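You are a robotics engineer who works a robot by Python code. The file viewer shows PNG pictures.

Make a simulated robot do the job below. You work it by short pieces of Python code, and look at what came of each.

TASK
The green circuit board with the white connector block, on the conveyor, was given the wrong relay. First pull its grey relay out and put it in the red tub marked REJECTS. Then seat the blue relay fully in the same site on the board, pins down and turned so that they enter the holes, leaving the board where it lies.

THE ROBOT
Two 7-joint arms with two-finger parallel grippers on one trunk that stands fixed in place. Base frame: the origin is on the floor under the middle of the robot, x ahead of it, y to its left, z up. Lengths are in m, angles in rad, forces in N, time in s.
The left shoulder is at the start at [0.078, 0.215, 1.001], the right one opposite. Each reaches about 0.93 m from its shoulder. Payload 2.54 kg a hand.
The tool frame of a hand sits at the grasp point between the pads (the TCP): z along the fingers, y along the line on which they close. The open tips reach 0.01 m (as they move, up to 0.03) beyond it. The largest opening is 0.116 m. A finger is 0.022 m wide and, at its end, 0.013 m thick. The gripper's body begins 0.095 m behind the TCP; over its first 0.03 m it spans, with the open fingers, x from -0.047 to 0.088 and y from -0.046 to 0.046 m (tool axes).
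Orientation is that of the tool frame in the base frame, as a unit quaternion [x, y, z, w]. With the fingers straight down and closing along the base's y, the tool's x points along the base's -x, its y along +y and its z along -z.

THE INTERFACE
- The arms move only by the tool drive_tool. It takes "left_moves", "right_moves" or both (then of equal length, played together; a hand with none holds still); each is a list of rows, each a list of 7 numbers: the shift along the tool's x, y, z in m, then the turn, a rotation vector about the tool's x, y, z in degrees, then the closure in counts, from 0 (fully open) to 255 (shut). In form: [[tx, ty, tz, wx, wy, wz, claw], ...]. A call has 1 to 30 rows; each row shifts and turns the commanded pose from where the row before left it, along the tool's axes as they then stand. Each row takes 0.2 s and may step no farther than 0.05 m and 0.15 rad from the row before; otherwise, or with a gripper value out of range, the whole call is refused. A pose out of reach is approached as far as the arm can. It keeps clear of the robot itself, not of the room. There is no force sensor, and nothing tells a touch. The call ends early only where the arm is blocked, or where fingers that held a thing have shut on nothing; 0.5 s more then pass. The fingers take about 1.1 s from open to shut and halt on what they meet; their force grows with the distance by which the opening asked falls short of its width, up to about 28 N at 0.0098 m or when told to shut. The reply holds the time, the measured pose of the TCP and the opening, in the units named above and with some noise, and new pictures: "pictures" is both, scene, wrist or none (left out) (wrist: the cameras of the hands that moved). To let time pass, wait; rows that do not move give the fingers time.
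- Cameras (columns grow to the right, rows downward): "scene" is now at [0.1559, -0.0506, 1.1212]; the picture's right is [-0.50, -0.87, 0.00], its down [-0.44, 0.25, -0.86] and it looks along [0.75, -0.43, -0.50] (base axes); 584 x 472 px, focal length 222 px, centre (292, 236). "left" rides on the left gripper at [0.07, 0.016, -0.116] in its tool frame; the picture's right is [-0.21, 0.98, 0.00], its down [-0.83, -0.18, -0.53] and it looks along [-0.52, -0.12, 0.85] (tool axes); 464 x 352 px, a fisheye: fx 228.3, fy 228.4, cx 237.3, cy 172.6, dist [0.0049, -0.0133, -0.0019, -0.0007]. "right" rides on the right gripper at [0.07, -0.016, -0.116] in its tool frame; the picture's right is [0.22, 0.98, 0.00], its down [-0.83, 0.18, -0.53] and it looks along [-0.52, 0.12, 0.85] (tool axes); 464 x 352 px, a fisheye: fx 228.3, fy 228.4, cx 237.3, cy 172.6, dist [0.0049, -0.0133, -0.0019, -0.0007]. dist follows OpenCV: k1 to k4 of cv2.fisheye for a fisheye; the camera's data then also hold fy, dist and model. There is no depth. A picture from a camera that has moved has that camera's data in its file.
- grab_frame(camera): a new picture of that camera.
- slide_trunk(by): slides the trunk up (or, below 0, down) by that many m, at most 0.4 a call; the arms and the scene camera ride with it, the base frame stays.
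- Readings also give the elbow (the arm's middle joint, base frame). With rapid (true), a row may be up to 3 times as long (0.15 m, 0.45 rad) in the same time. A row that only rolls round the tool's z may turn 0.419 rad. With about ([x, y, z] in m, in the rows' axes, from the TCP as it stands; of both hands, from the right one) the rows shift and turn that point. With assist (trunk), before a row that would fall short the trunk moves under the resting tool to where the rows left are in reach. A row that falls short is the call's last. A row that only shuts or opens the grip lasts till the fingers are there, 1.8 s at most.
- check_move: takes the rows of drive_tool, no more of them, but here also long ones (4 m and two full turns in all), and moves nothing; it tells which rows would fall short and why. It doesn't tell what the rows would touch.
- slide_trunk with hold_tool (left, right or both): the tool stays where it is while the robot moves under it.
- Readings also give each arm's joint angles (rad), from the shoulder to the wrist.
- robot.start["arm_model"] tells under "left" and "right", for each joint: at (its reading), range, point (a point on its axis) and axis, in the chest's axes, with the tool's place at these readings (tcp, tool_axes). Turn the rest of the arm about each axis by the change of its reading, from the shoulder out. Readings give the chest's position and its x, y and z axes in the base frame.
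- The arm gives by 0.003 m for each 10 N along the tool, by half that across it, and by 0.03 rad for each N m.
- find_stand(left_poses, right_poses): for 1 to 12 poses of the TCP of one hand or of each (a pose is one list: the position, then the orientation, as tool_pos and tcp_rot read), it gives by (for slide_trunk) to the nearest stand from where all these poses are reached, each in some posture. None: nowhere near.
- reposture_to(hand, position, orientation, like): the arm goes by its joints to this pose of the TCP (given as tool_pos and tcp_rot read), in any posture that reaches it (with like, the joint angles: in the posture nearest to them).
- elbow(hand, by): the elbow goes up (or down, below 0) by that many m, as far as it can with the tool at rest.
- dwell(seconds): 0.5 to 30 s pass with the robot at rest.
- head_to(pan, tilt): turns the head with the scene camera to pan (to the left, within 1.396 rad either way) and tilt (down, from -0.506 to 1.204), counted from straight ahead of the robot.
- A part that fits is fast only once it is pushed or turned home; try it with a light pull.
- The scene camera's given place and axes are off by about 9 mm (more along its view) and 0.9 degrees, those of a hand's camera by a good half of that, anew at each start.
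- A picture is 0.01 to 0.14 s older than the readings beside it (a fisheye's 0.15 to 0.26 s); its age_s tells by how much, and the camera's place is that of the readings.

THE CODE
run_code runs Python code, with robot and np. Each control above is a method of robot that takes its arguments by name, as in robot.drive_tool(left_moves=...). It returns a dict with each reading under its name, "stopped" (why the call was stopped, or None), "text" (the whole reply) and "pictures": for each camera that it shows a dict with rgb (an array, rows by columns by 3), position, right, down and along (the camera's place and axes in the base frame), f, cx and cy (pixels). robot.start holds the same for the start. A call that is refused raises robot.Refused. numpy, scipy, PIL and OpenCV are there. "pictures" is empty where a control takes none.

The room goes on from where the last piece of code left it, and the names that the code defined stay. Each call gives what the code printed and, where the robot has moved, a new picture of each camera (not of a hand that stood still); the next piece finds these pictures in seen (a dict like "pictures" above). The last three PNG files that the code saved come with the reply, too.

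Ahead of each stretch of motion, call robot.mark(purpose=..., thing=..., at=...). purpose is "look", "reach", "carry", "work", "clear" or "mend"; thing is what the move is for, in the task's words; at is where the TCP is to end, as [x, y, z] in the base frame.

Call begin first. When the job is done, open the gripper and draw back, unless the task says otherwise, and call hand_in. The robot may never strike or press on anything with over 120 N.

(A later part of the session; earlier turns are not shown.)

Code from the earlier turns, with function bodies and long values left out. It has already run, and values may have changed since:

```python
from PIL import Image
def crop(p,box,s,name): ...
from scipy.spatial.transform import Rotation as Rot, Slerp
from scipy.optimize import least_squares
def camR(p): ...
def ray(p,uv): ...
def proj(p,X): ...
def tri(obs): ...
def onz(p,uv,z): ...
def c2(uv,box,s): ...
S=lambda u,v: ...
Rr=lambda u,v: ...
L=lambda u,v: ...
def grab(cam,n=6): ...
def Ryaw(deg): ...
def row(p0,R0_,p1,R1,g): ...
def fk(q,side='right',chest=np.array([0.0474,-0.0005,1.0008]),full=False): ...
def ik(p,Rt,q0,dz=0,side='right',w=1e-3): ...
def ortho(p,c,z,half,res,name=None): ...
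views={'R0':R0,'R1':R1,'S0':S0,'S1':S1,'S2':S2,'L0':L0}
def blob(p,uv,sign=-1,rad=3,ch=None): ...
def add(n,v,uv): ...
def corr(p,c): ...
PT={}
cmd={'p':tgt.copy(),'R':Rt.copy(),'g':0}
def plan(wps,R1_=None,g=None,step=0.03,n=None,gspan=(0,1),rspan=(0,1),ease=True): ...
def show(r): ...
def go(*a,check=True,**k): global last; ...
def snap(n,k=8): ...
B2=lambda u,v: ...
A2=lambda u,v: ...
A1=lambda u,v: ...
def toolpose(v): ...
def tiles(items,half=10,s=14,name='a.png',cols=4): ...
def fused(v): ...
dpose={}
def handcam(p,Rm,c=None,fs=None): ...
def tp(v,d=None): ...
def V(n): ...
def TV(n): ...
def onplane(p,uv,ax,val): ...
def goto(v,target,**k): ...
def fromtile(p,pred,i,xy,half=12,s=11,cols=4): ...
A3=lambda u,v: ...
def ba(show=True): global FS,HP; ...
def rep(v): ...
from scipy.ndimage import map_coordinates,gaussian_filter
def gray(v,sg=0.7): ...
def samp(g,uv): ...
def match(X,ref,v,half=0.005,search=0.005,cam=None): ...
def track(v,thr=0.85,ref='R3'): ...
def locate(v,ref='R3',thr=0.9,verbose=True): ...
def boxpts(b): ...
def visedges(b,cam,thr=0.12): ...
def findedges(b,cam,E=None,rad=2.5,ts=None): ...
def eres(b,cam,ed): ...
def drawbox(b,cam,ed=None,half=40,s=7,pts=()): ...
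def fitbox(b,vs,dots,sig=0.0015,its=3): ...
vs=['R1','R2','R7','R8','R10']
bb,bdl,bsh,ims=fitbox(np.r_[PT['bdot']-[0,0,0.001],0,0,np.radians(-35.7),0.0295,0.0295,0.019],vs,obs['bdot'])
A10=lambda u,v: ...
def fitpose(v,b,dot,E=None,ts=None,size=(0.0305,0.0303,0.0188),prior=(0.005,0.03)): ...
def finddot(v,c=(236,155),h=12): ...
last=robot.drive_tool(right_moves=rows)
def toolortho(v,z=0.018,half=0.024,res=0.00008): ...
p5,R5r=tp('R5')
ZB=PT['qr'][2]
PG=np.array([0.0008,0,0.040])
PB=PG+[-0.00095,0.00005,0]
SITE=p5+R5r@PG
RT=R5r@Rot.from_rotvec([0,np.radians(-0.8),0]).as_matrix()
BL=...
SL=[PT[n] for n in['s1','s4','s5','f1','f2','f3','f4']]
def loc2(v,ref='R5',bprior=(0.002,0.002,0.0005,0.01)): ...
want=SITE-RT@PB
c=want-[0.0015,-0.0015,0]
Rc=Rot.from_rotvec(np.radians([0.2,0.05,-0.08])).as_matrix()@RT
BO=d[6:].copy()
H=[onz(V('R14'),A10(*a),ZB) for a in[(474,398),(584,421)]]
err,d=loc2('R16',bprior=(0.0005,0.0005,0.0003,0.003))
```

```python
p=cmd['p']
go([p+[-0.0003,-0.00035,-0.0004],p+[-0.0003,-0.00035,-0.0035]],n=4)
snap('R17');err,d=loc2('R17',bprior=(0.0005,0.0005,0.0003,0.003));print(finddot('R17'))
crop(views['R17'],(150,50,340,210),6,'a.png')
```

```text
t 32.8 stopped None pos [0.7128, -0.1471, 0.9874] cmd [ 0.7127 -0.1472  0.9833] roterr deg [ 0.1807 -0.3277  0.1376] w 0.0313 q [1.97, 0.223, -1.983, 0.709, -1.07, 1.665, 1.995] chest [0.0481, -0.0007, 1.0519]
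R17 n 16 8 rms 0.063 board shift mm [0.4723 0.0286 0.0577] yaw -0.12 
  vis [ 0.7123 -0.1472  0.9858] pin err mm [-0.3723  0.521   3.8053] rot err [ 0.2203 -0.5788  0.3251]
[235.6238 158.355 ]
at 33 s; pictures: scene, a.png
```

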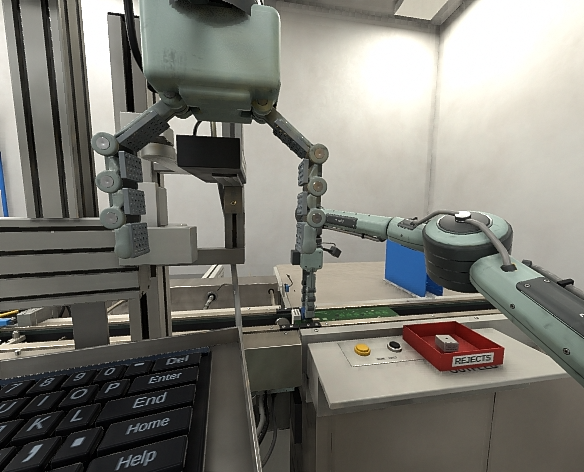

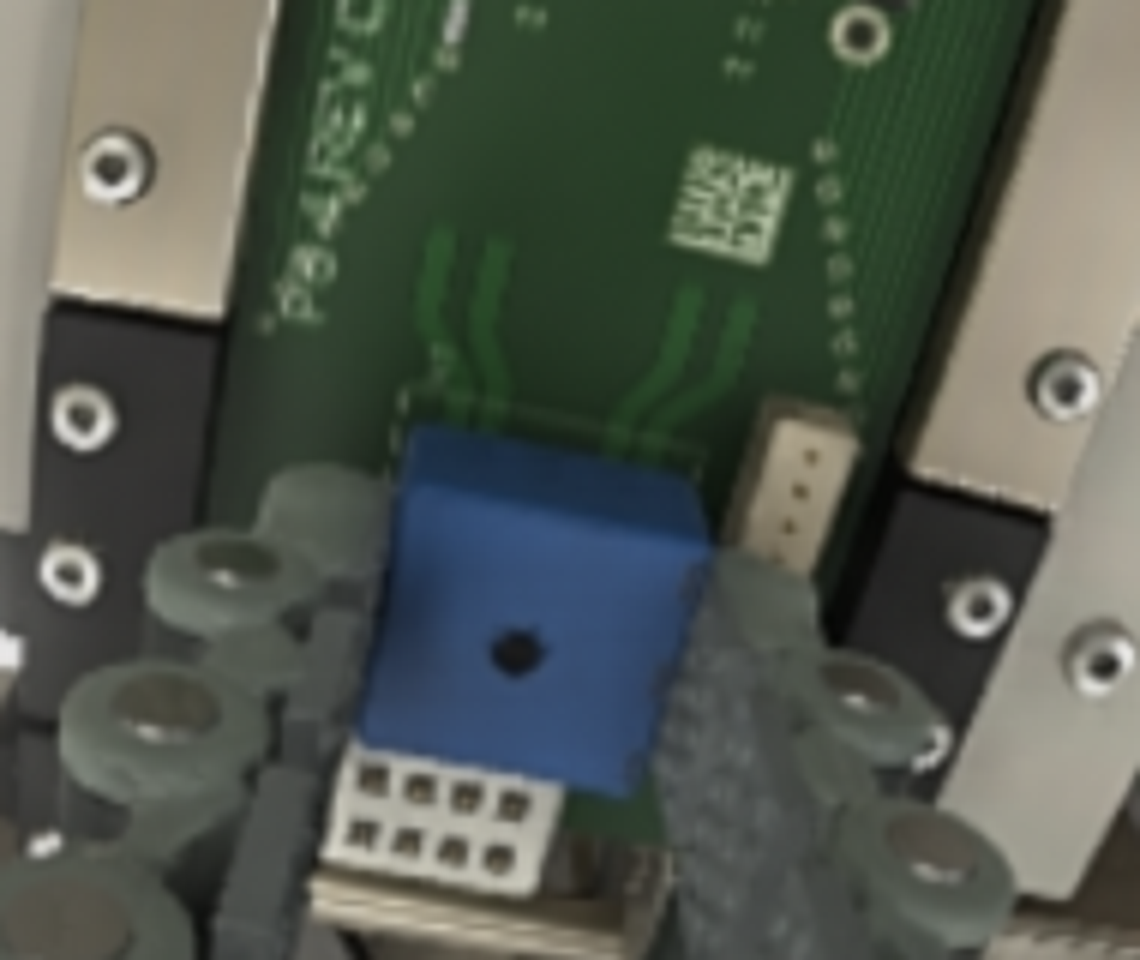

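```python
cams={}
for v,s_ in zip(vs,bsh): q=V(v);q['position']=q['position']+s_;cams[v]=q
def og(cam,c,z,hx,hy,res=0.0003):
    X=np.stack(np.broadcast_arrays(c[0]+np.arange(-hx,hx,res)[:,None],c[1]+np.arange(-hy,hy,res)[None,:],z),-1)
    return gaussian_filter(samp(np.asarray(cam['rgb']).mean(2),proj(cam,X)),2)
u=c2((330,535),(230,0),6)
for va,vb in(('R1','R10'),('R7','R10'),('R2','R10'),('R2','R7')):
    zs=np.arange(0.92,0.94,0.0002);cs=[]
    for z in zs:
        c=onz(cams['R1'],u,z);A_=og(cams[va],c,z,0.003,0.008);B_=og(cams[vb],c,z,0.003,0.008);cs.append(np.corrcoef(A_.ravel(),B_.ravel())[0,1])
    print(va,vb,zs[np.argmax(cs)],max(cs))
C,Rb=boxpts(bb);print(C, 'dot',bb[:3]+Rb@bdl,'grey dot above board',PT['gdot'][2]-ZB)
for px,py in((0.011,0.01),(-0.011,0.01),(0.007,-0.01),(-0.007,-0.01)): print(bb[:3]+Rb@[px,py,-0.0195])
print('plate edge',onz(cams['R10'],A10(390,270),0.932))
# rectified on the board: grey seated, grey lifted, blue now
ims=[ortho(V(v),SITE+(BO[:3] if v!='R5' else 0)+[0,-0.008,0],ZB,0.026,0.00009) for v in('R5','R17','R6','R14')]
Image.fromarray(np.clip(np.vstack([np.hstack(ims[:2]),np.hstack(ims[2:])])*1.6,0,255).astype(np.uint8)).save('a.png')
crop(views['S9'],(385,340,420,375),24,'b.png')
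```

```text
R1 R10 0.9329999999999986 0.9411195250497219
R7 R10 0.9329999999999986 0.9577795002477426
R2 R10 0.9329999999999986 0.9653451975506323
R2 R7 0.9329999999999986 0.985897350418971
[[ 0.5497 -0.2904  0.9559]
 [ 0.5247 -0.2733  0.9533]
 [ 0.5078 -0.298   0.9531]
 [ 0.5328 -0.3151  0.9557]
 [ 0.5511 -0.2911  0.9373]
 [ 0.5261 -0.274   0.9347]
 [ 0.5092 -0.2988  0.9345]
 [ 0.5342 -0.3159  0.9371]] dot [ 0.5294 -0.2948  0.9555] grey dot above board 0.020887067584132835
[ 0.5449 -0.2929  0.9361]
[ 0.5268 -0.2806  0.9342]
[ 0.5304 -0.3072  0.9356]
[ 0.5188 -0.2993  0.9344]
plate edge [ 0.5336 -0.3303  0.932 ]
at 33 s; pictures: a.png, b.png
```

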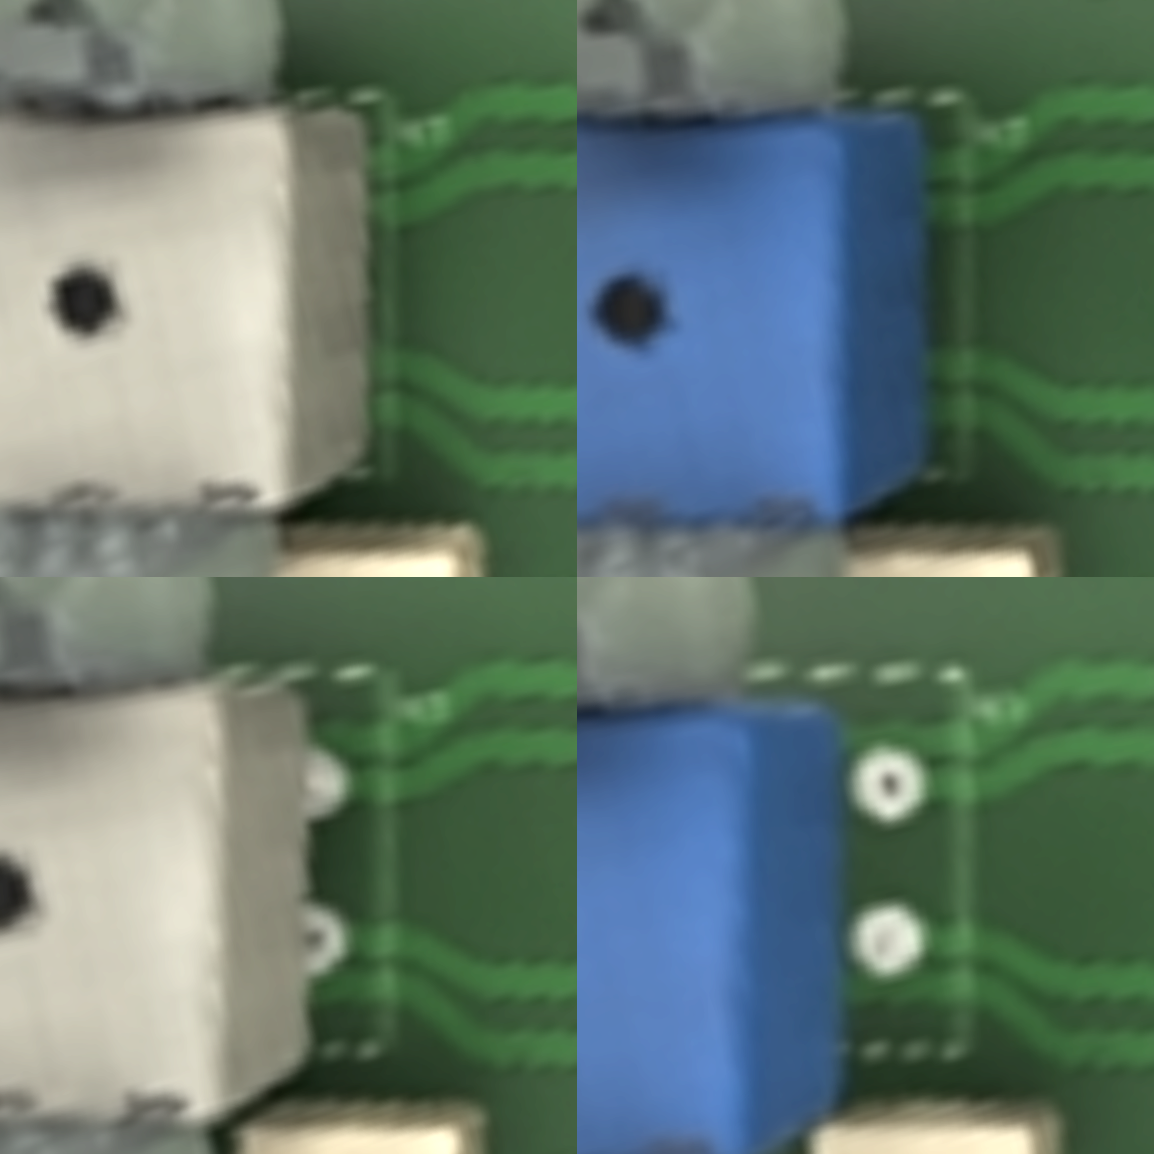

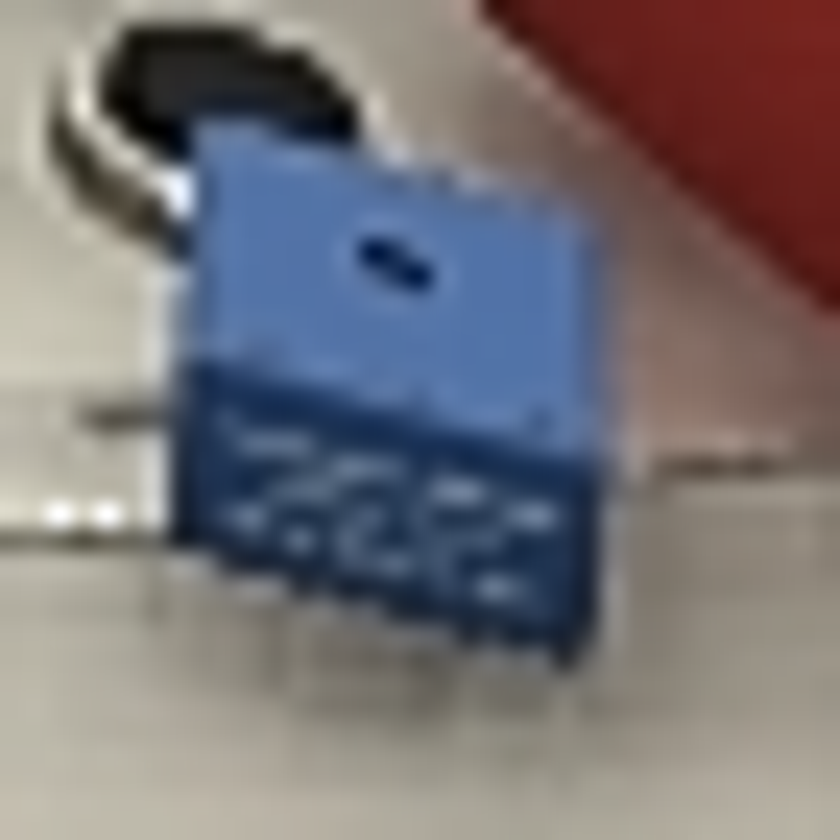

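```python
p=cmd['p']
go([p+[0,0,0.0028],p+[0,-0.0005,0.0028]],n=3)
def look(v):
    snap(v);e,d=loc2(v,bprior=(0.0005,0.0005,0.0003,0.003));print(finddot(v));return e,d
err,d=look('R18')
```

```text
t 33.5 stopped None pos [0.7128, -0.1472, 0.9874] cmd [ 0.7127 -0.1477  0.9861] roterr deg [ 0.0998 -0.4089  0.1375] w 0.0313 q [1.972, 0.223, -1.983, 0.712, -1.07, 1.667, 1.997] chest [0.0486, -0.0009, 1.0517]
R18 n 16 8 rms 0.054 board shift mm [ 0.448  -0.0012  0.0537] yaw -0.13 
  vis [ 0.7124 -0.1474  0.9858] pin err mm [-0.3256  0.3414  3.7759] rot err [ 0.1488 -0.4669  0.2892]
[235.6611 158.3543]
at 34 s; pictures: scene
```

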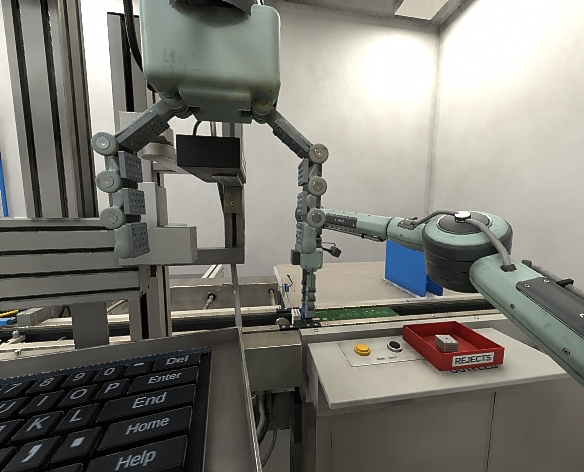

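```python
go([cmd['p']+[0.0005,-0.0006,0.0004]],n=2)
err,d=look('R19')
```

```text
t 34.3 stopped None pos [0.7133, -0.1486, 0.9877] cmd [ 0.7132 -0.1483  0.9865] roterr deg [ 0.1807 -0.3277  0.1376] w 0.0313 q [1.972, 0.223, -1.983, 0.707, -1.07, 1.669, 1.993] chest [0.0476, -0.0008, 1.0521]
R19 n 16 8 rms 0.100 board shift mm [0.5522 0.0138 0.0393] yaw -0.15 
  vis [ 0.7132 -0.1477  0.9852] pin err mm [0.1089 0.0234 3.1957] rot err [ 0.1491 -0.1439  0.2389]
[235.7404 158.4115]
at 34 s; pictures: scene
```

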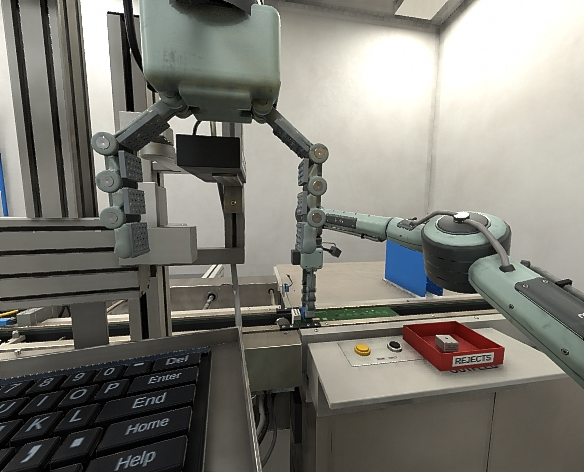

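```python
go([cmd['p']+[0.0002,0,-0.006]],n=5)
err,d=look('R20')
crop(views['R20'],(150,70,340,230),6,'a.png')
```

```text
t 35.6 stopped None pos [0.7132, -0.1487, 0.9876] cmd [ 0.7134 -0.1483  0.9805] roterr deg [ 0.0992 -0.4085  0.0563] w 0.0313 q [1.97, 0.223, -1.983, 0.707, -1.073, 1.667, 1.995] chest [0.0482, 0.0008, 1.052]
R20 n 16 8 rms 0.079 board shift mm [ 0.5615 -0.4529  0.112 ] yaw -0.13 
  vis [ 0.713  -0.1487  0.9858] pin err mm [ 0.135  -0.5122  3.7706] rot err [ 0.0676 -0.5401  0.2239]
[235.6694 158.3541]
at 36 s; pictures: scene, a.png
```

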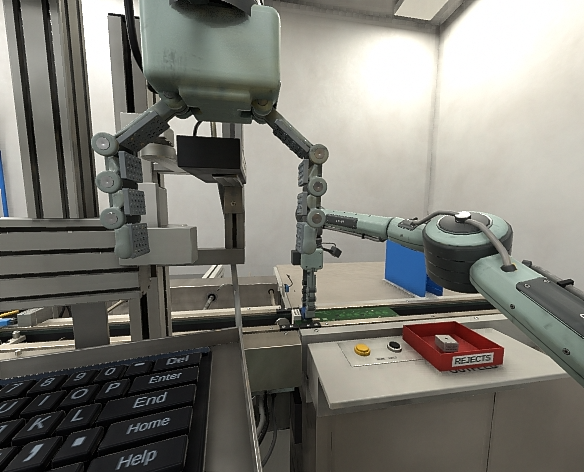

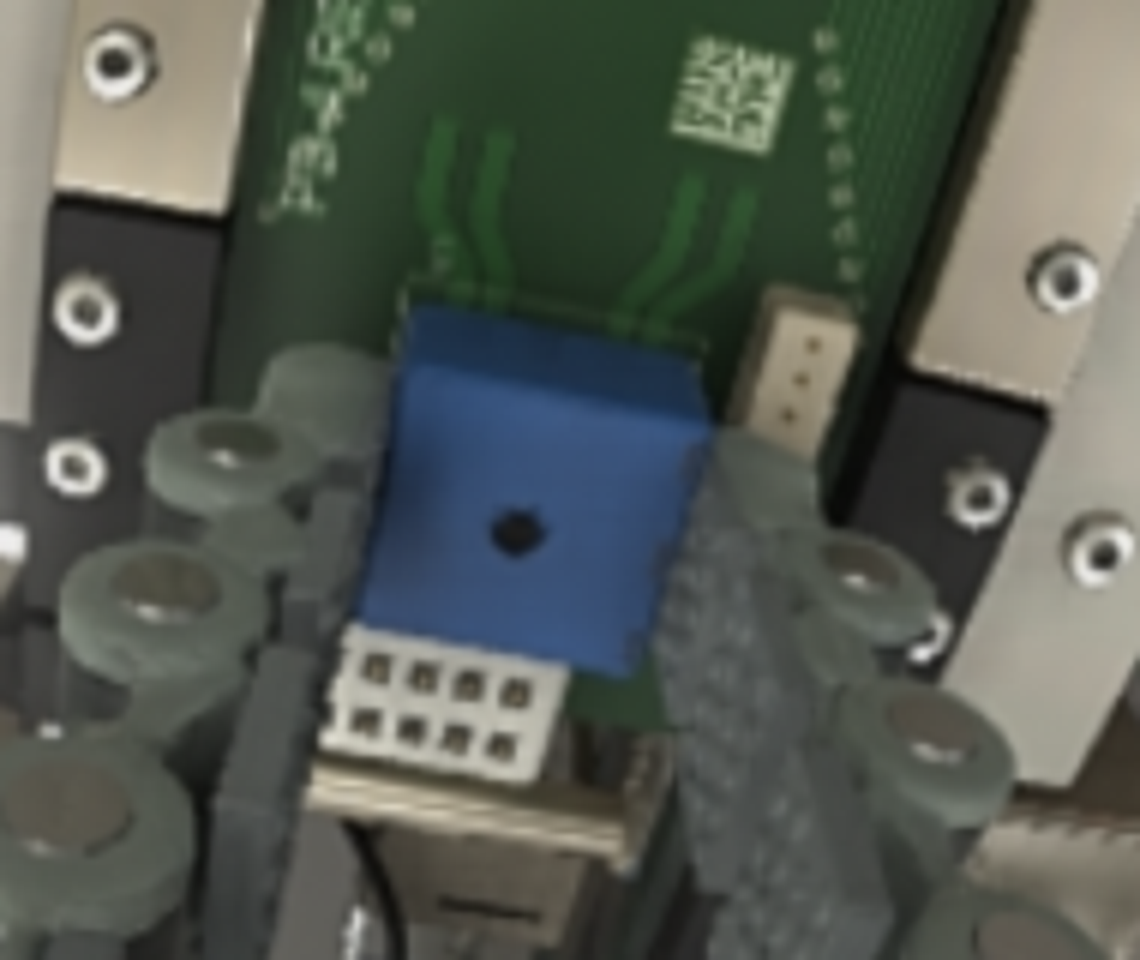

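```python
for v in('R16','R17','R18','R19','R20'): rep(v)
for v in('R16','R17','R19','R20'):
    O=[]
    for k,X in enumerate(BL+SL):
        uv,c=match(X,'R18',v,search=0.002)
        if c>0.93: O.append((k<len(BL),*X,*uv))
    O=np.array(O)
    for nm,m in(('board',O[:,0]>0),('rails',O[:,0]==0)):
        p0,R0_=tp('R18')
        s=least_squares(lambda d:np.r_[((proj(handcam(p0+d[:3],Rot.from_rotvec(d[3:]).as_matrix()@R0_),O[m,1:4])-O[m,4:])/0.07).ravel(),d[3:]/0.002],np.zeros(6),x_scale=1e-3,loss='soft_l1')
        print(v,nm,m.sum(),s.x[:3]*1e3,np.degrees(s.x[3:]),np.sqrt(np.mean(s.fun**2))*0.07)
X0=onz(cams['R1'],c2((725,90),(80,110),4),0.9325);print(X0)
tiles([(cams[v],proj(cams[v],X0)) for v in cams],12,11,'a.png',cols=5)
ims=[ortho(cams[v],(0.545,-0.245),0.933,0.05,0.00018) for v in('R1','R2','R8','R10')]
Image.fromarray(np.vstack([np.hstack(ims[:2]),np.hstack(ims[2:])])).save('b.png')
ims=[np.array(Image.fromarray(np.clip(views[v]['rgb'],0,255).astype(np.uint8)).crop(b).resize((600,600),Image.LANCZOS)) for v,b in[('S8',(342,286,372,316)),('S13',(337,300,367,330)),('S0',(286,192,316,222)),('S1',(388,318,418,348))]]
Image.fromarray(np.vstack([np.hstack(ims[:2]),np.hstack(ims[2:])])).save('c.png')
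```

```text
R16 fk [ 0.7125 -0.1462  0.9882] read [ 0.7138 -0.1463  0.9868] cam [ 0.7128 -0.1456  0.988 ] vis [ 0.7135 -0.1471  0.9858] vis rot [ 0.5088 -0.1261  0.1958]
R17 fk [ 0.7133 -0.148   0.9867] read [ 0.7128 -0.1471  0.9874] cam [ 0.7117 -0.1472  0.9882] vis [ 0.7123 -0.1472  0.9858] vis rot [ 0.6384 -0.4014  0.278 ]
R18 fk [ 0.713  -0.1477  0.9873] read [ 0.7128 -0.1472  0.9874] cam [ 0.7114 -0.147   0.9877] vis [ 0.7124 -0.1474  0.9858] vis rot [ 0.5671 -0.2896  0.2256]
R19 fk [ 0.7125 -0.149   0.9885] read [ 0.7133 -0.1486  0.9877] cam [ 0.7124 -0.1478  0.9863] vis [ 0.7132 -0.1477  0.9852] vis rot [0.5677 0.0331 0.1515]
R20 fk [ 0.7137 -0.1478  0.9871] read [ 0.7132 -0.1487  0.9876] cam [ 0.712  -0.1479  0.9864] vis [ 0.713  -0.1487  0.9858] vis rot [ 0.4859 -0.3631  0.1593]
R16 board 16 [0.7967 0.1977 0.1535] [ 0.0076  0.0331 -0.0247] 0.022740812454635707
R16 rails 7 [0.9876 0.2691 0.0215] [-0.0465  0.1221 -0.0344] 0.05263862242891148
R17 board 16 [-0.0928  0.1844 -0.0332] [-0.0175 -0.0742  0.0314] 0.028393058902417074
R17 rails 7 [-0.068   0.1336  0.0205] [ 0.1146 -0.065   0.0694] 0.05701343332240214
R19 board 16 [ 0.8059 -0.2967 -0.8235] [-0.0489  0.577  -0.0448] 0.10956913793008297
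R19 rails 7 [ 0.7776 -0.2994 -0.5978] [ 0.0194  0.3449 -0.0626] 0.07026414933278706
R20 board 15 [ 0.4888 -0.7858 -0.1111] [-0.1064  0.0485 -0.0767] 0.05649254301436468
R20 rails 7 [ 0.581  -1.2554  0.0518] [-0.0676  0.0026 -0.056 ] 0.06682424835396991
[ 0.5347 -0.1948  0.9325]
at 36 s; pictures: a.png, b.png, c.png
```

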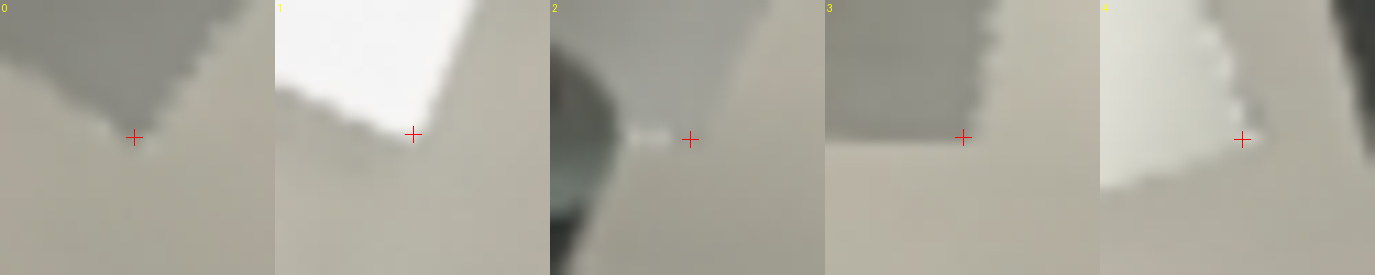

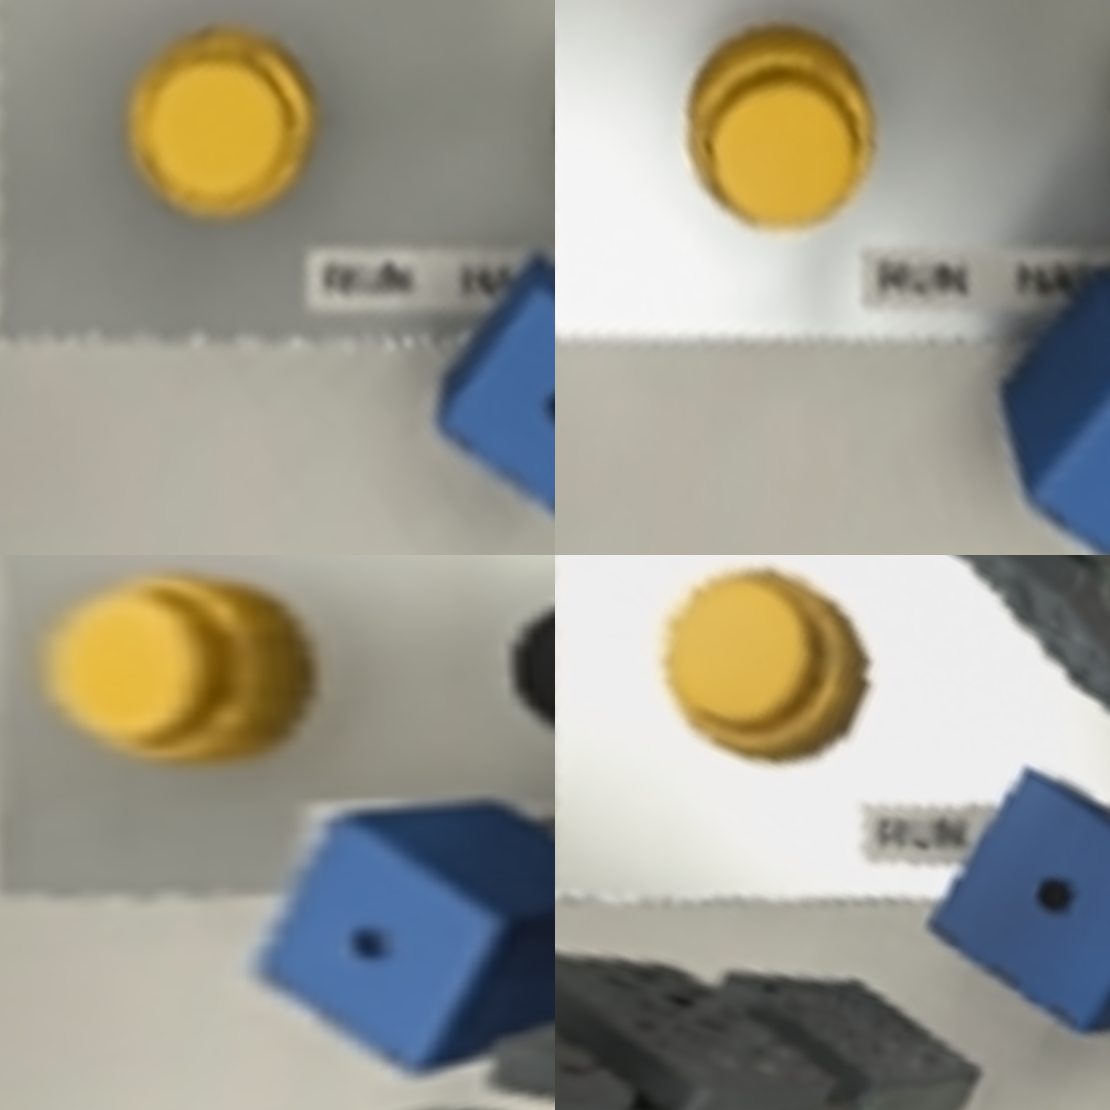

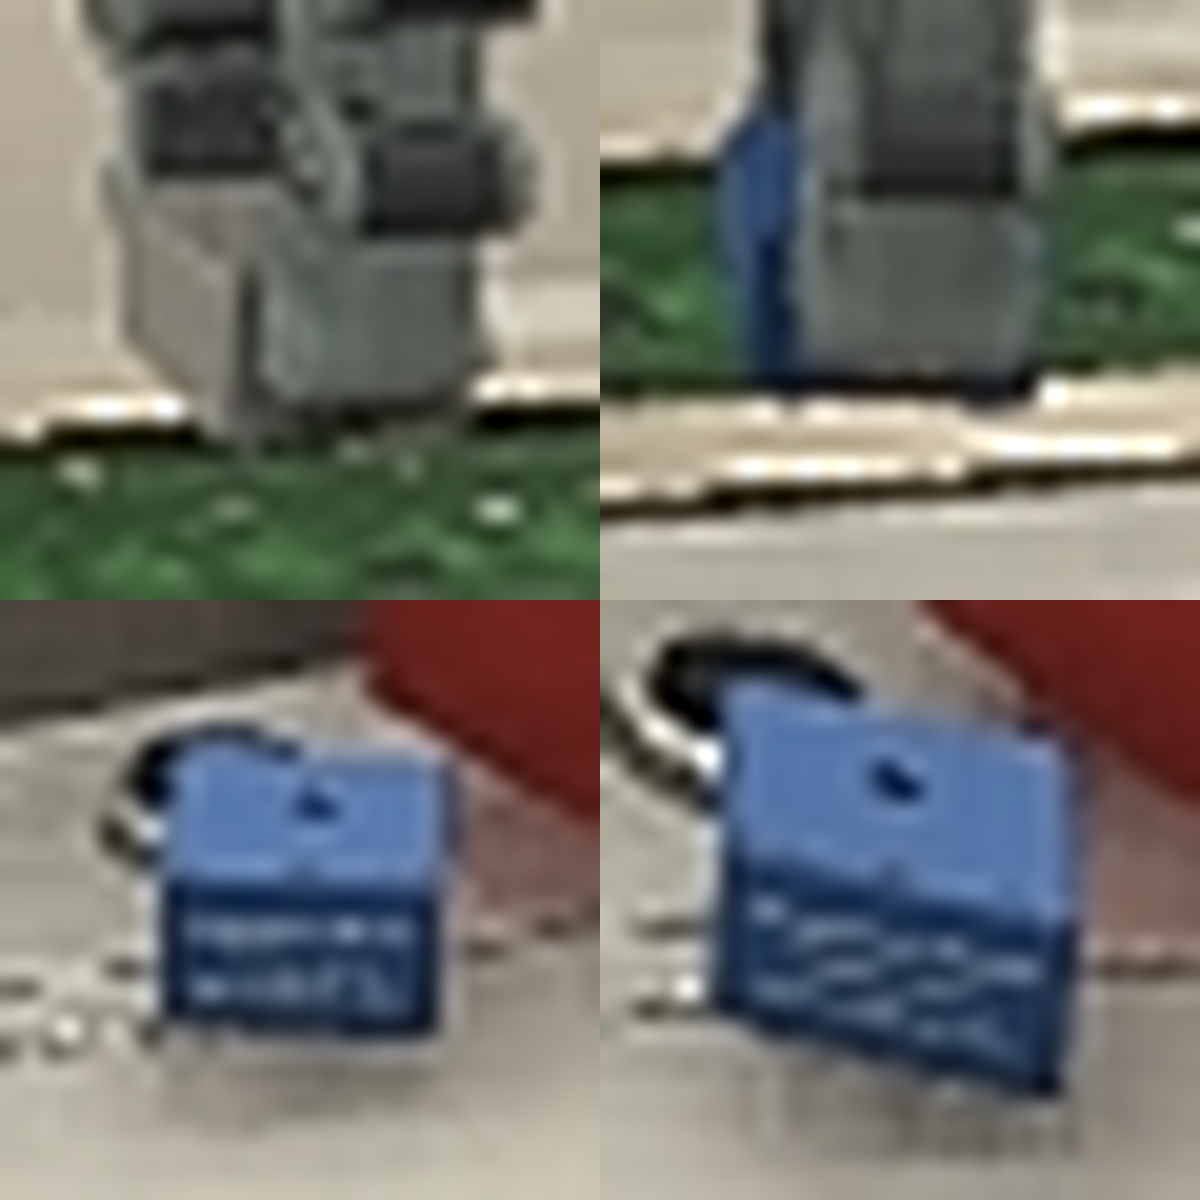

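```python
BO=d[6:].copy()
def gos(*a,hold=2,**k):
    global last
    rows,new=plan(*a,**k);rows+=[[0,0,0,0,0,0,new['g']]]*hold
    last=robot.drive_tool(right_moves=rows);cmd.update(new);show(last)
robot.mark(purpose='mend',thing='blue relay',at=list(want+BO[:3]+[0,0,0.0045]))
p=cmd['p']
gos([[p[0],p[1],0.9868],[0.7131,p[1]+0.00048,0.9871]],Rot.from_rotvec(np.radians([0,0,-0.15])).as_matrix()@cmd['R'],n=4)
err,d=look('R21')
```

```text
t 36.9 stopped None pos [0.7125, -0.1466, 0.987] cmd [ 0.7131 -0.1478  0.9871] roterr deg [ 0.0986 -0.0847  0.2076] w 0.0313 q [1.969, 0.218, -1.981, 0.7, -1.07, 1.674, 1.993] chest [0.0473, 0.0006, 1.0504]
R21 n 16 8 rms 0.070 board shift mm [ 0.532  -0.4241 -0.013 ] yaw -0.09 
  vis [ 0.7128 -0.1479  0.9857] pin err mm [-0.4329  0.2855  3.8074] rot err [0.1458 0.0248 0.1667]
[235.7432 158.4124]
at 37 s; pictures: scene
```

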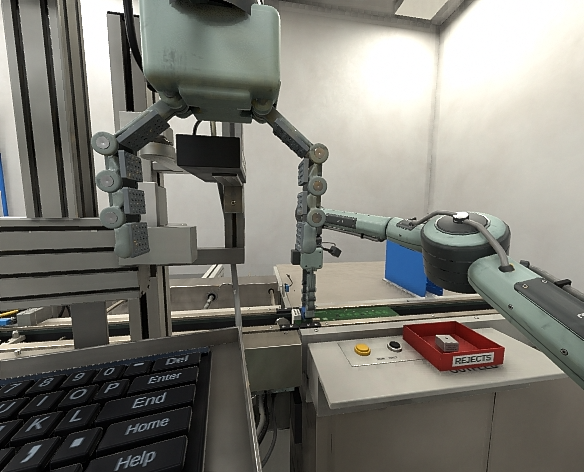

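```python
gos([cmd['p']+[0.0004,-0.00022,-0.0003]],n=2)
err,d=look('R22')
```

```text
t 37.8 stopped None pos [0.7126, -0.1465, 0.987] cmd [ 0.7135 -0.148   0.9868] roterr deg [ 0.0986 -0.0847  0.2076] w 0.0313 q [1.969, 0.218, -1.981, 0.7, -1.07, 1.674, 1.993] chest [0.0474, 0.0006, 1.0504]
R22 n 16 8 rms 0.071 board shift mm [ 0.5421 -0.459   0.0808] yaw -0.11 
  vis [ 0.7127 -0.1476  0.9857] pin err mm [-0.3952  0.5827  3.7292] rot err [ 0.0855 -0.0736  0.2137]
[235.7375 158.4087]
at 38 s; pictures: scene
```

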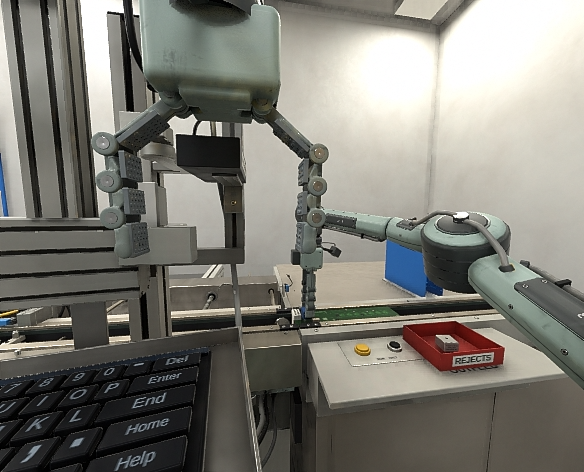

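```python
last=robot.dwell(seconds=0.5);show(last)
err,d=look('R23')
snap('S23',16)
ims=[np.array(Image.fromarray(np.clip(views[v]['rgb']*1.5,0,255).astype(np.uint8)).crop(b).resize((600,600),Image.LANCZOS)) for v,b in[('S6',(293,297,323,327)),('S23',(293,297,323,327)),('S7',(293,297,323,327)),('S14',(293,297,323,327))]]
Image.fromarray(np.vstack([np.hstack(ims[:2]),np.hstack(ims[2:])])).save('c.png')
```

```text
t 38.3 stopped None pos [0.7126, -0.1466, 0.987] cmd [ 0.7135 -0.148   0.9868] roterr deg [ 0.0986 -0.0847  0.2076] w 0.0313 q [1.969, 0.218, -1.981, 0.7, -1.07, 1.674, 1.993] chest [0.0474, 0.0006, 1.0504]
R23 n 16 8 rms 0.083 board shift mm [ 0.5333 -0.445   0.0423] yaw -0.11 
  vis [ 0.7127 -0.1476  0.9858] pin err mm [-0.3857  0.5323  3.7737] rot err [ 0.1158 -0.0691  0.2091]
[235.7392 158.4088]
at 38 s; pictures: scene, c.png
```

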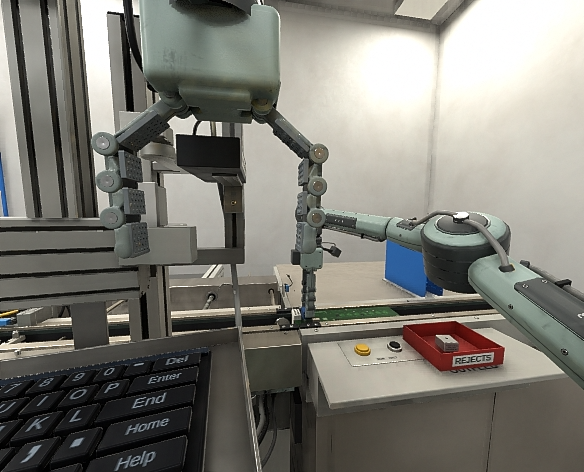

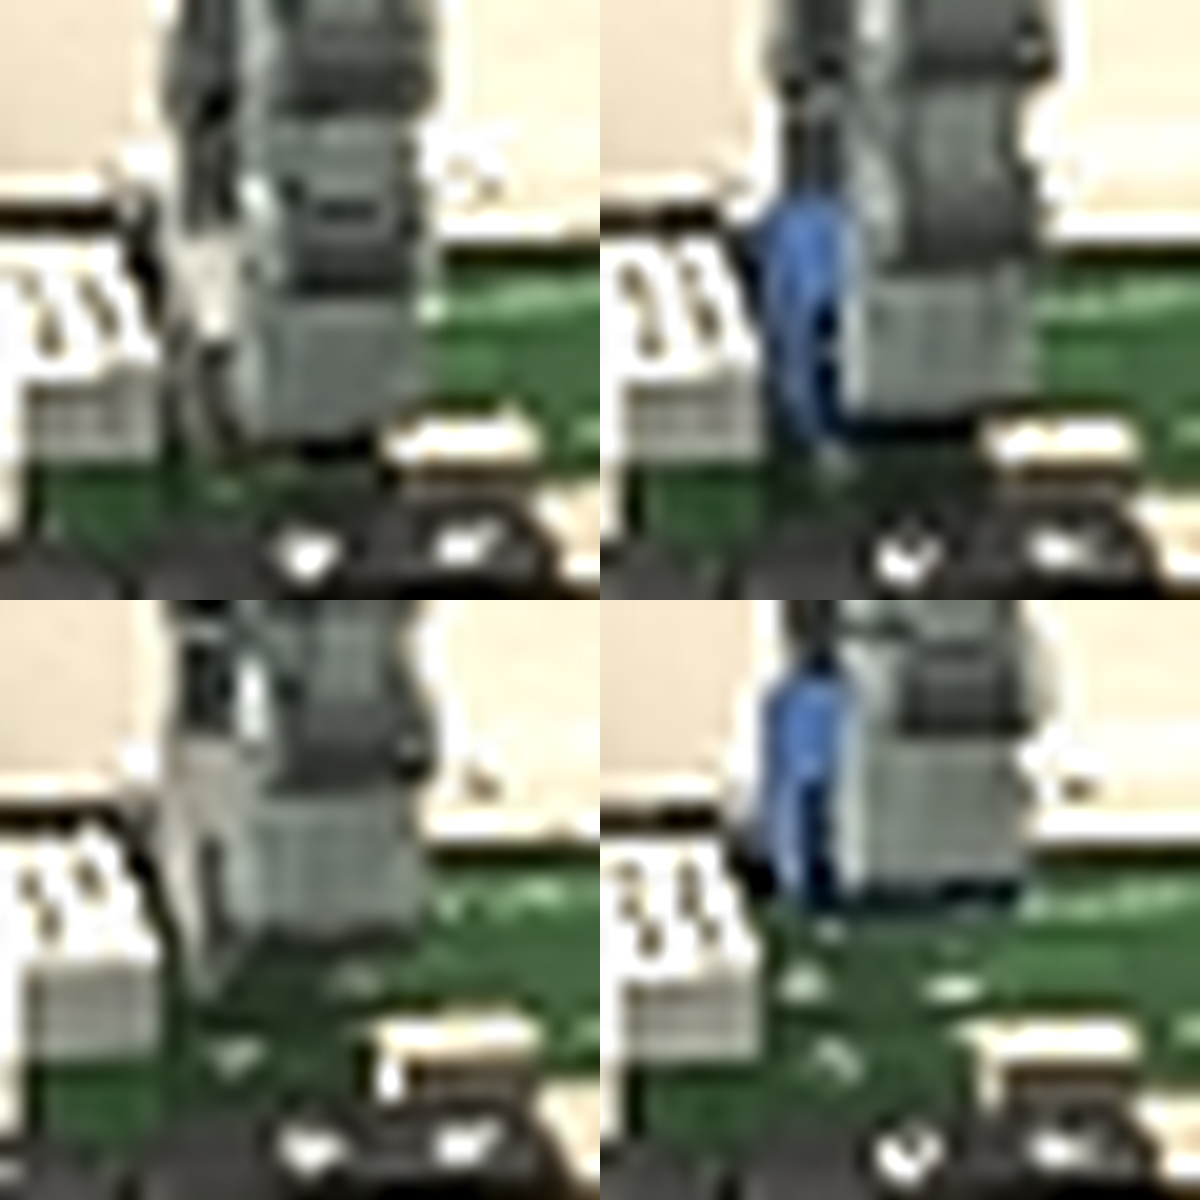

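```python
robot.mark(purpose='work',thing='blue relay',at=list(want+BO[:3]))
gos([cmd['p']+[0.0003,-0.0004,-0.0008]],n=1,hold=4)
err,d=look('R24')
```

```text
t 39.4 stopped None pos [0.7141, -0.1478, 0.9878] cmd [ 0.7138 -0.1484  0.986 ] roterr deg [ 0.1796 -0.1657  0.207 ] w 0.0313 q [1.969, 0.216, -1.981, 0.695, -1.072, 1.674, 1.99] chest [0.0473, 0.0006, 1.0505]
R24 n 16 8 rms 0.069 board shift mm [ 0.5302 -0.4362 -0.0207] yaw -0.09 
  vis [ 0.7135 -0.1479  0.9857] pin err mm [0.3128 0.3261 3.8037] rot err [ 0.155  -0.0407  0.2039]
[235.7399 158.4038]
at 39 s; pictures: scene
```

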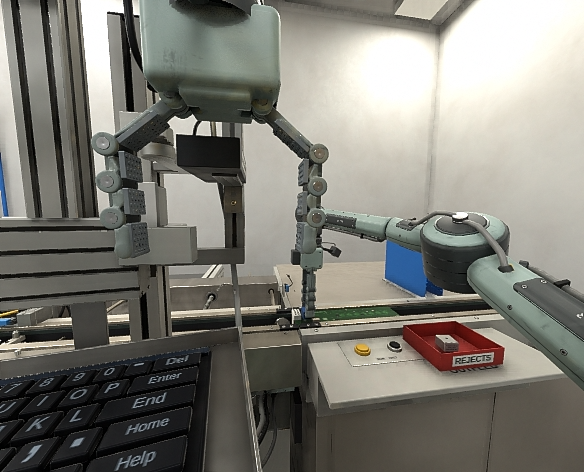

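```python
gos([cmd['p']+[-0.0001,-0.0003,-0.002]],n=1,hold=3)
err,d=look('R25')
if np.hypot(*err[:2])<0.3 or err[2]<0.0032:
    pass
print(err*1e3)
```

```text
t 40.3 stopped None pos [0.7139, -0.1485, 0.9845] cmd [ 0.7137 -0.1487  0.984 ] roterr deg [ 0.2613 -0.0848  0.2883] w 0.0313 q [1.965, 0.223, -1.981, 0.707, -1.072, 1.669, 1.993] chest [0.0474, 0.0006, 1.0504]
R25 n 16 8 rms 0.090 board shift mm [ 0.4976 -0.907  -0.1152] yaw -0.06 
  vis [ 0.713  -0.1488  0.9823] pin err mm [-0.0995 -0.1055  0.5266] rot err [0.1495 0.0016 0.201 ]
[235.729  158.4169]
[-0.0995 -0.1055  0.5266]
at 40 s; pictures: scene, right
```

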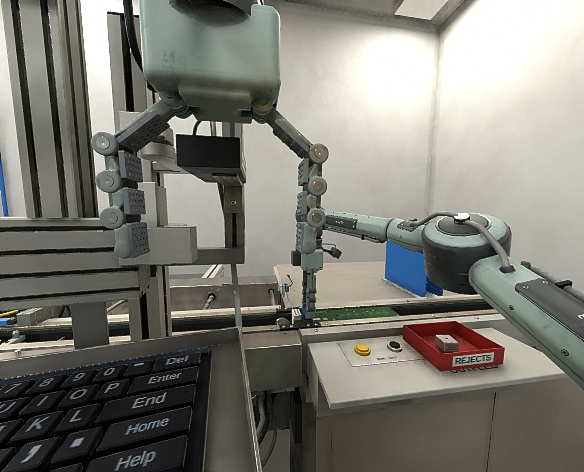

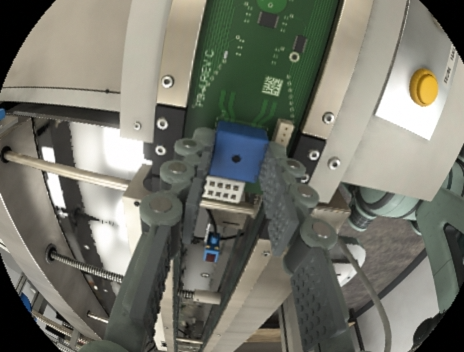

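```python
BO=d[6:].copy()
gos([cmd['p']+[0,0.0001,-0.0065]],n=4,hold=3)
err,d=look('R26');snap('S26')
crop(views['R26'],(150,70,340,230),6,'a.png');crop(views['S26'],(270,280,340,340),14,'b.png')
```

```text
t 41.8 stopped None pos [0.714, -0.1485, 0.9842] cmd [ 0.7137 -0.1486  0.9775] roterr deg [0.0985 0.0773 0.2082] w 0.0313 q [1.962, 0.218, -1.981, 0.695, -1.073, 1.67, 1.99] chest [0.0464, 0.0, 1.0516]
R26 n 16 8 rms 0.084 board shift mm [ 0.5085 -1.0484 -0.2418] yaw -0.06 
  vis [ 0.7133 -0.1489  0.982 ] pin err mm [-0.0035 -0.1168  0.3464] rot err [0.1423 0.148  0.1263]
[235.7345 158.4047]
at 42 s; pictures: scene, a.png, b.png
```

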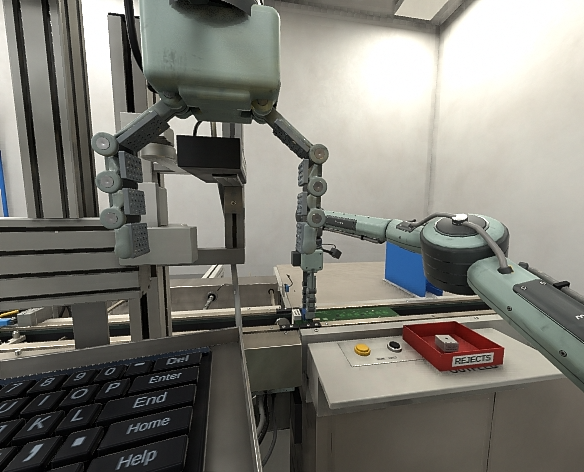

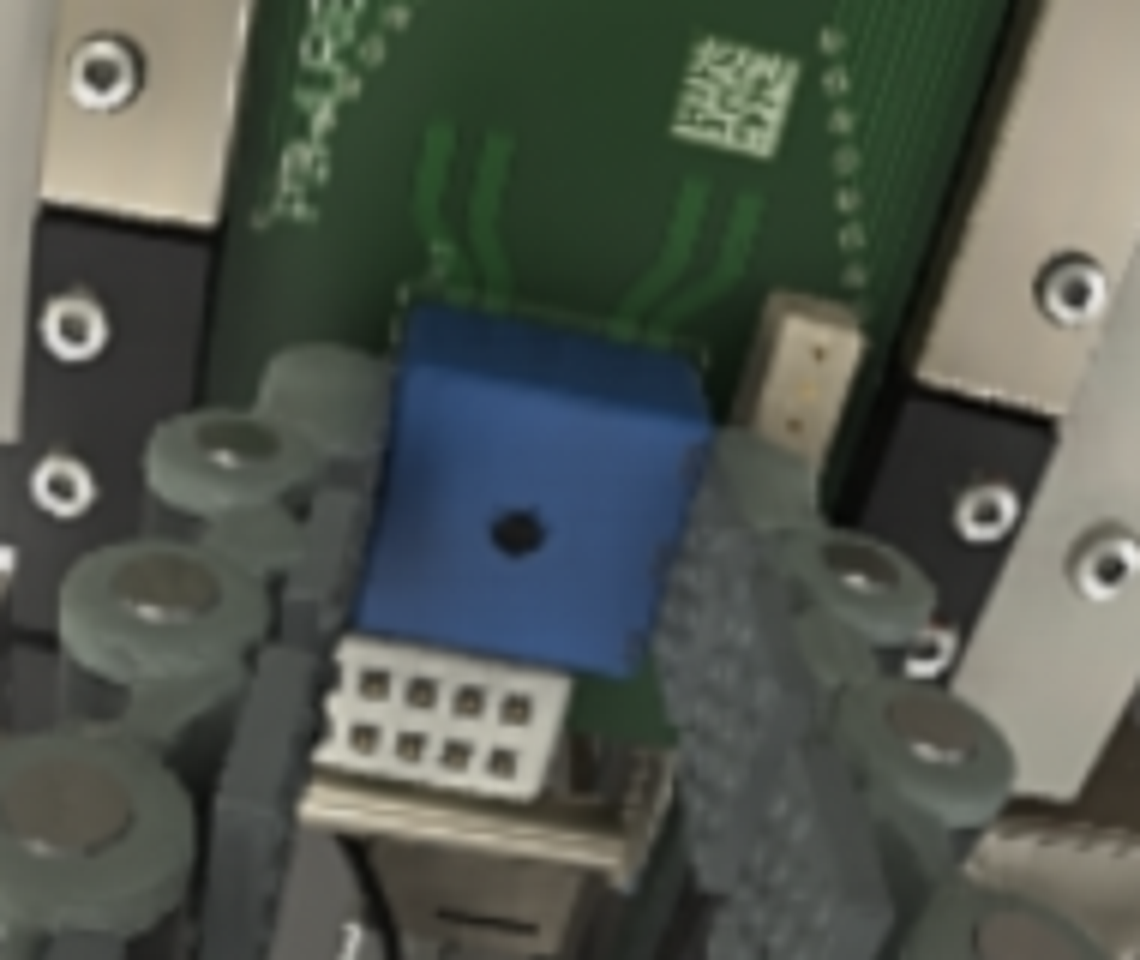

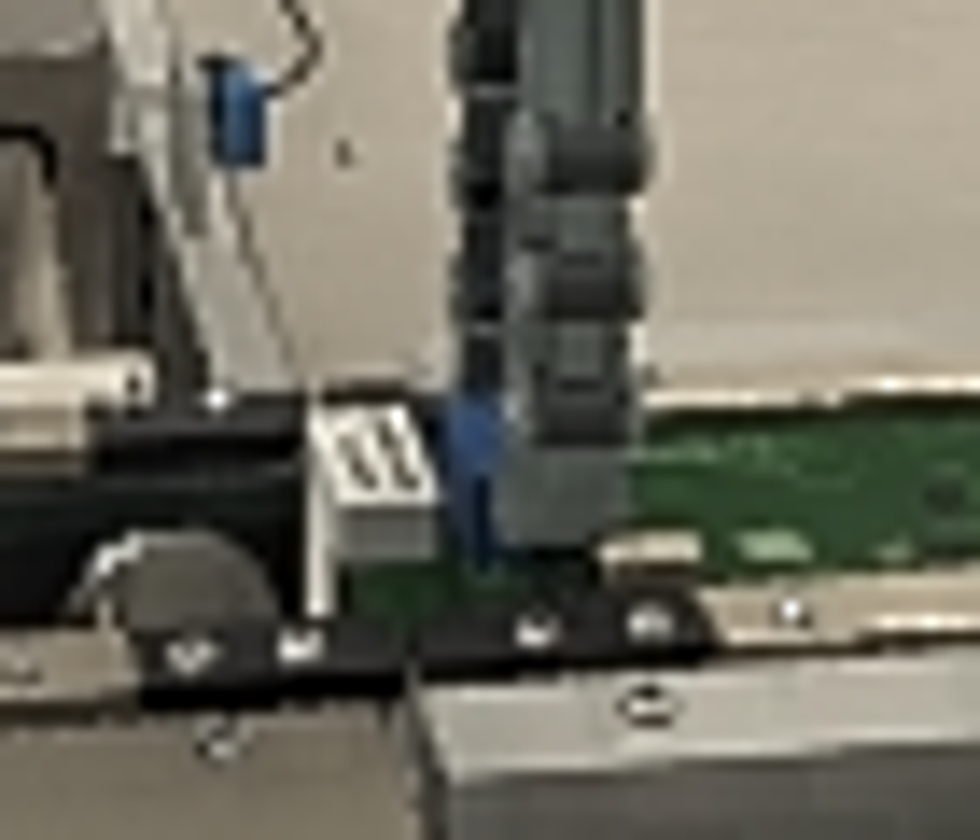

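```python
BO=d[6:].copy()
p=cmd['p']
gos([[p[0]-0.0002,p[1],0.9854]],n=4,hold=4)
snap('R27');err,d=loc2('R27',bprior=(0.0005,0.0005,0.002,0.003));print(finddot('R27'))
def rel(v,ref):
    O=[];extra=[onz(V('R5'),A3(*a),0.96) for a in[(440,715),(490,725)]]
    for k,X in enumerate([x+BO[:3] for x in BL+extra]+SL):
        uv,c=match(X,ref,v,search=0.002,half=0.004)
        if c>0.9: O.append((k<len(BL)+2,*X,*uv))
    O=np.array(O)
    for nm,m in(('board',O[:,0]>0),('rails',O[:,0]==0)):
        p0,R0_=tp(ref)
        s=least_squares(lambda d:np.r_[((proj(handcam(p0+d[:3],Rot.from_rotvec(d[3:]).as_matrix()@R0_),O[m,1:4])-O[m,4:])/0.07).ravel(),d[3:]/0.004],np.zeros(6),x_scale=1e-3,loss='soft_l1')
        print(v,'vs',ref,nm,m.sum(),s.x[:3]*1e3,np.degrees(s.x[3:]),np.sqrt(np.mean(s.fun**2))*0.07)
rel('R27','R26');rel('R25','R26')
crop(views['R27'],(150,70,340,230),6,'a.png')
```

```text
t 43.5 stopped None pos [0.7141, -0.1479, 0.9857] cmd [ 0.7135 -0.1486  0.9854] roterr deg [ 0.0176 -0.0037  0.2081] w 0.0313 q [1.967, 0.222, -1.981, 0.702, -1.073, 1.672, 1.991] chest [0.0475, 0.0008, 1.0514]
R27 n 16 8 rms 0.085 board shift mm [ 0.4477 -1.2796 -0.0054] yaw 0.00 
  vis [ 0.7132 -0.149   0.9844] pin err mm [0.1393 0.002  2.4401] rot err [0.1794 0.0065 0.1084]
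[235.7226 158.4013]
R27 vs R26 board 17 [-0.1413  0.1993  2.2097] [-0.0838 -0.3838  0.0161] 0.12141913983565637
R27 vs R26 rails 7 [-0.0604 -0.1661  2.351 ] [ 0.046  -0.2015  0.0212] 0.05486227731153368
R25 vs R26 board 18 [-0.1017  0.0676  0.1911] [-0.0752 -0.0243  0.0676] 0.0390794986902782
R25 vs R26 rails 7 [-0.2391  0.1086  0.2876] [ 0.0889 -0.1734  0.0842] 0.07483915438693876
at 44 s; pictures: scene, a.png
```

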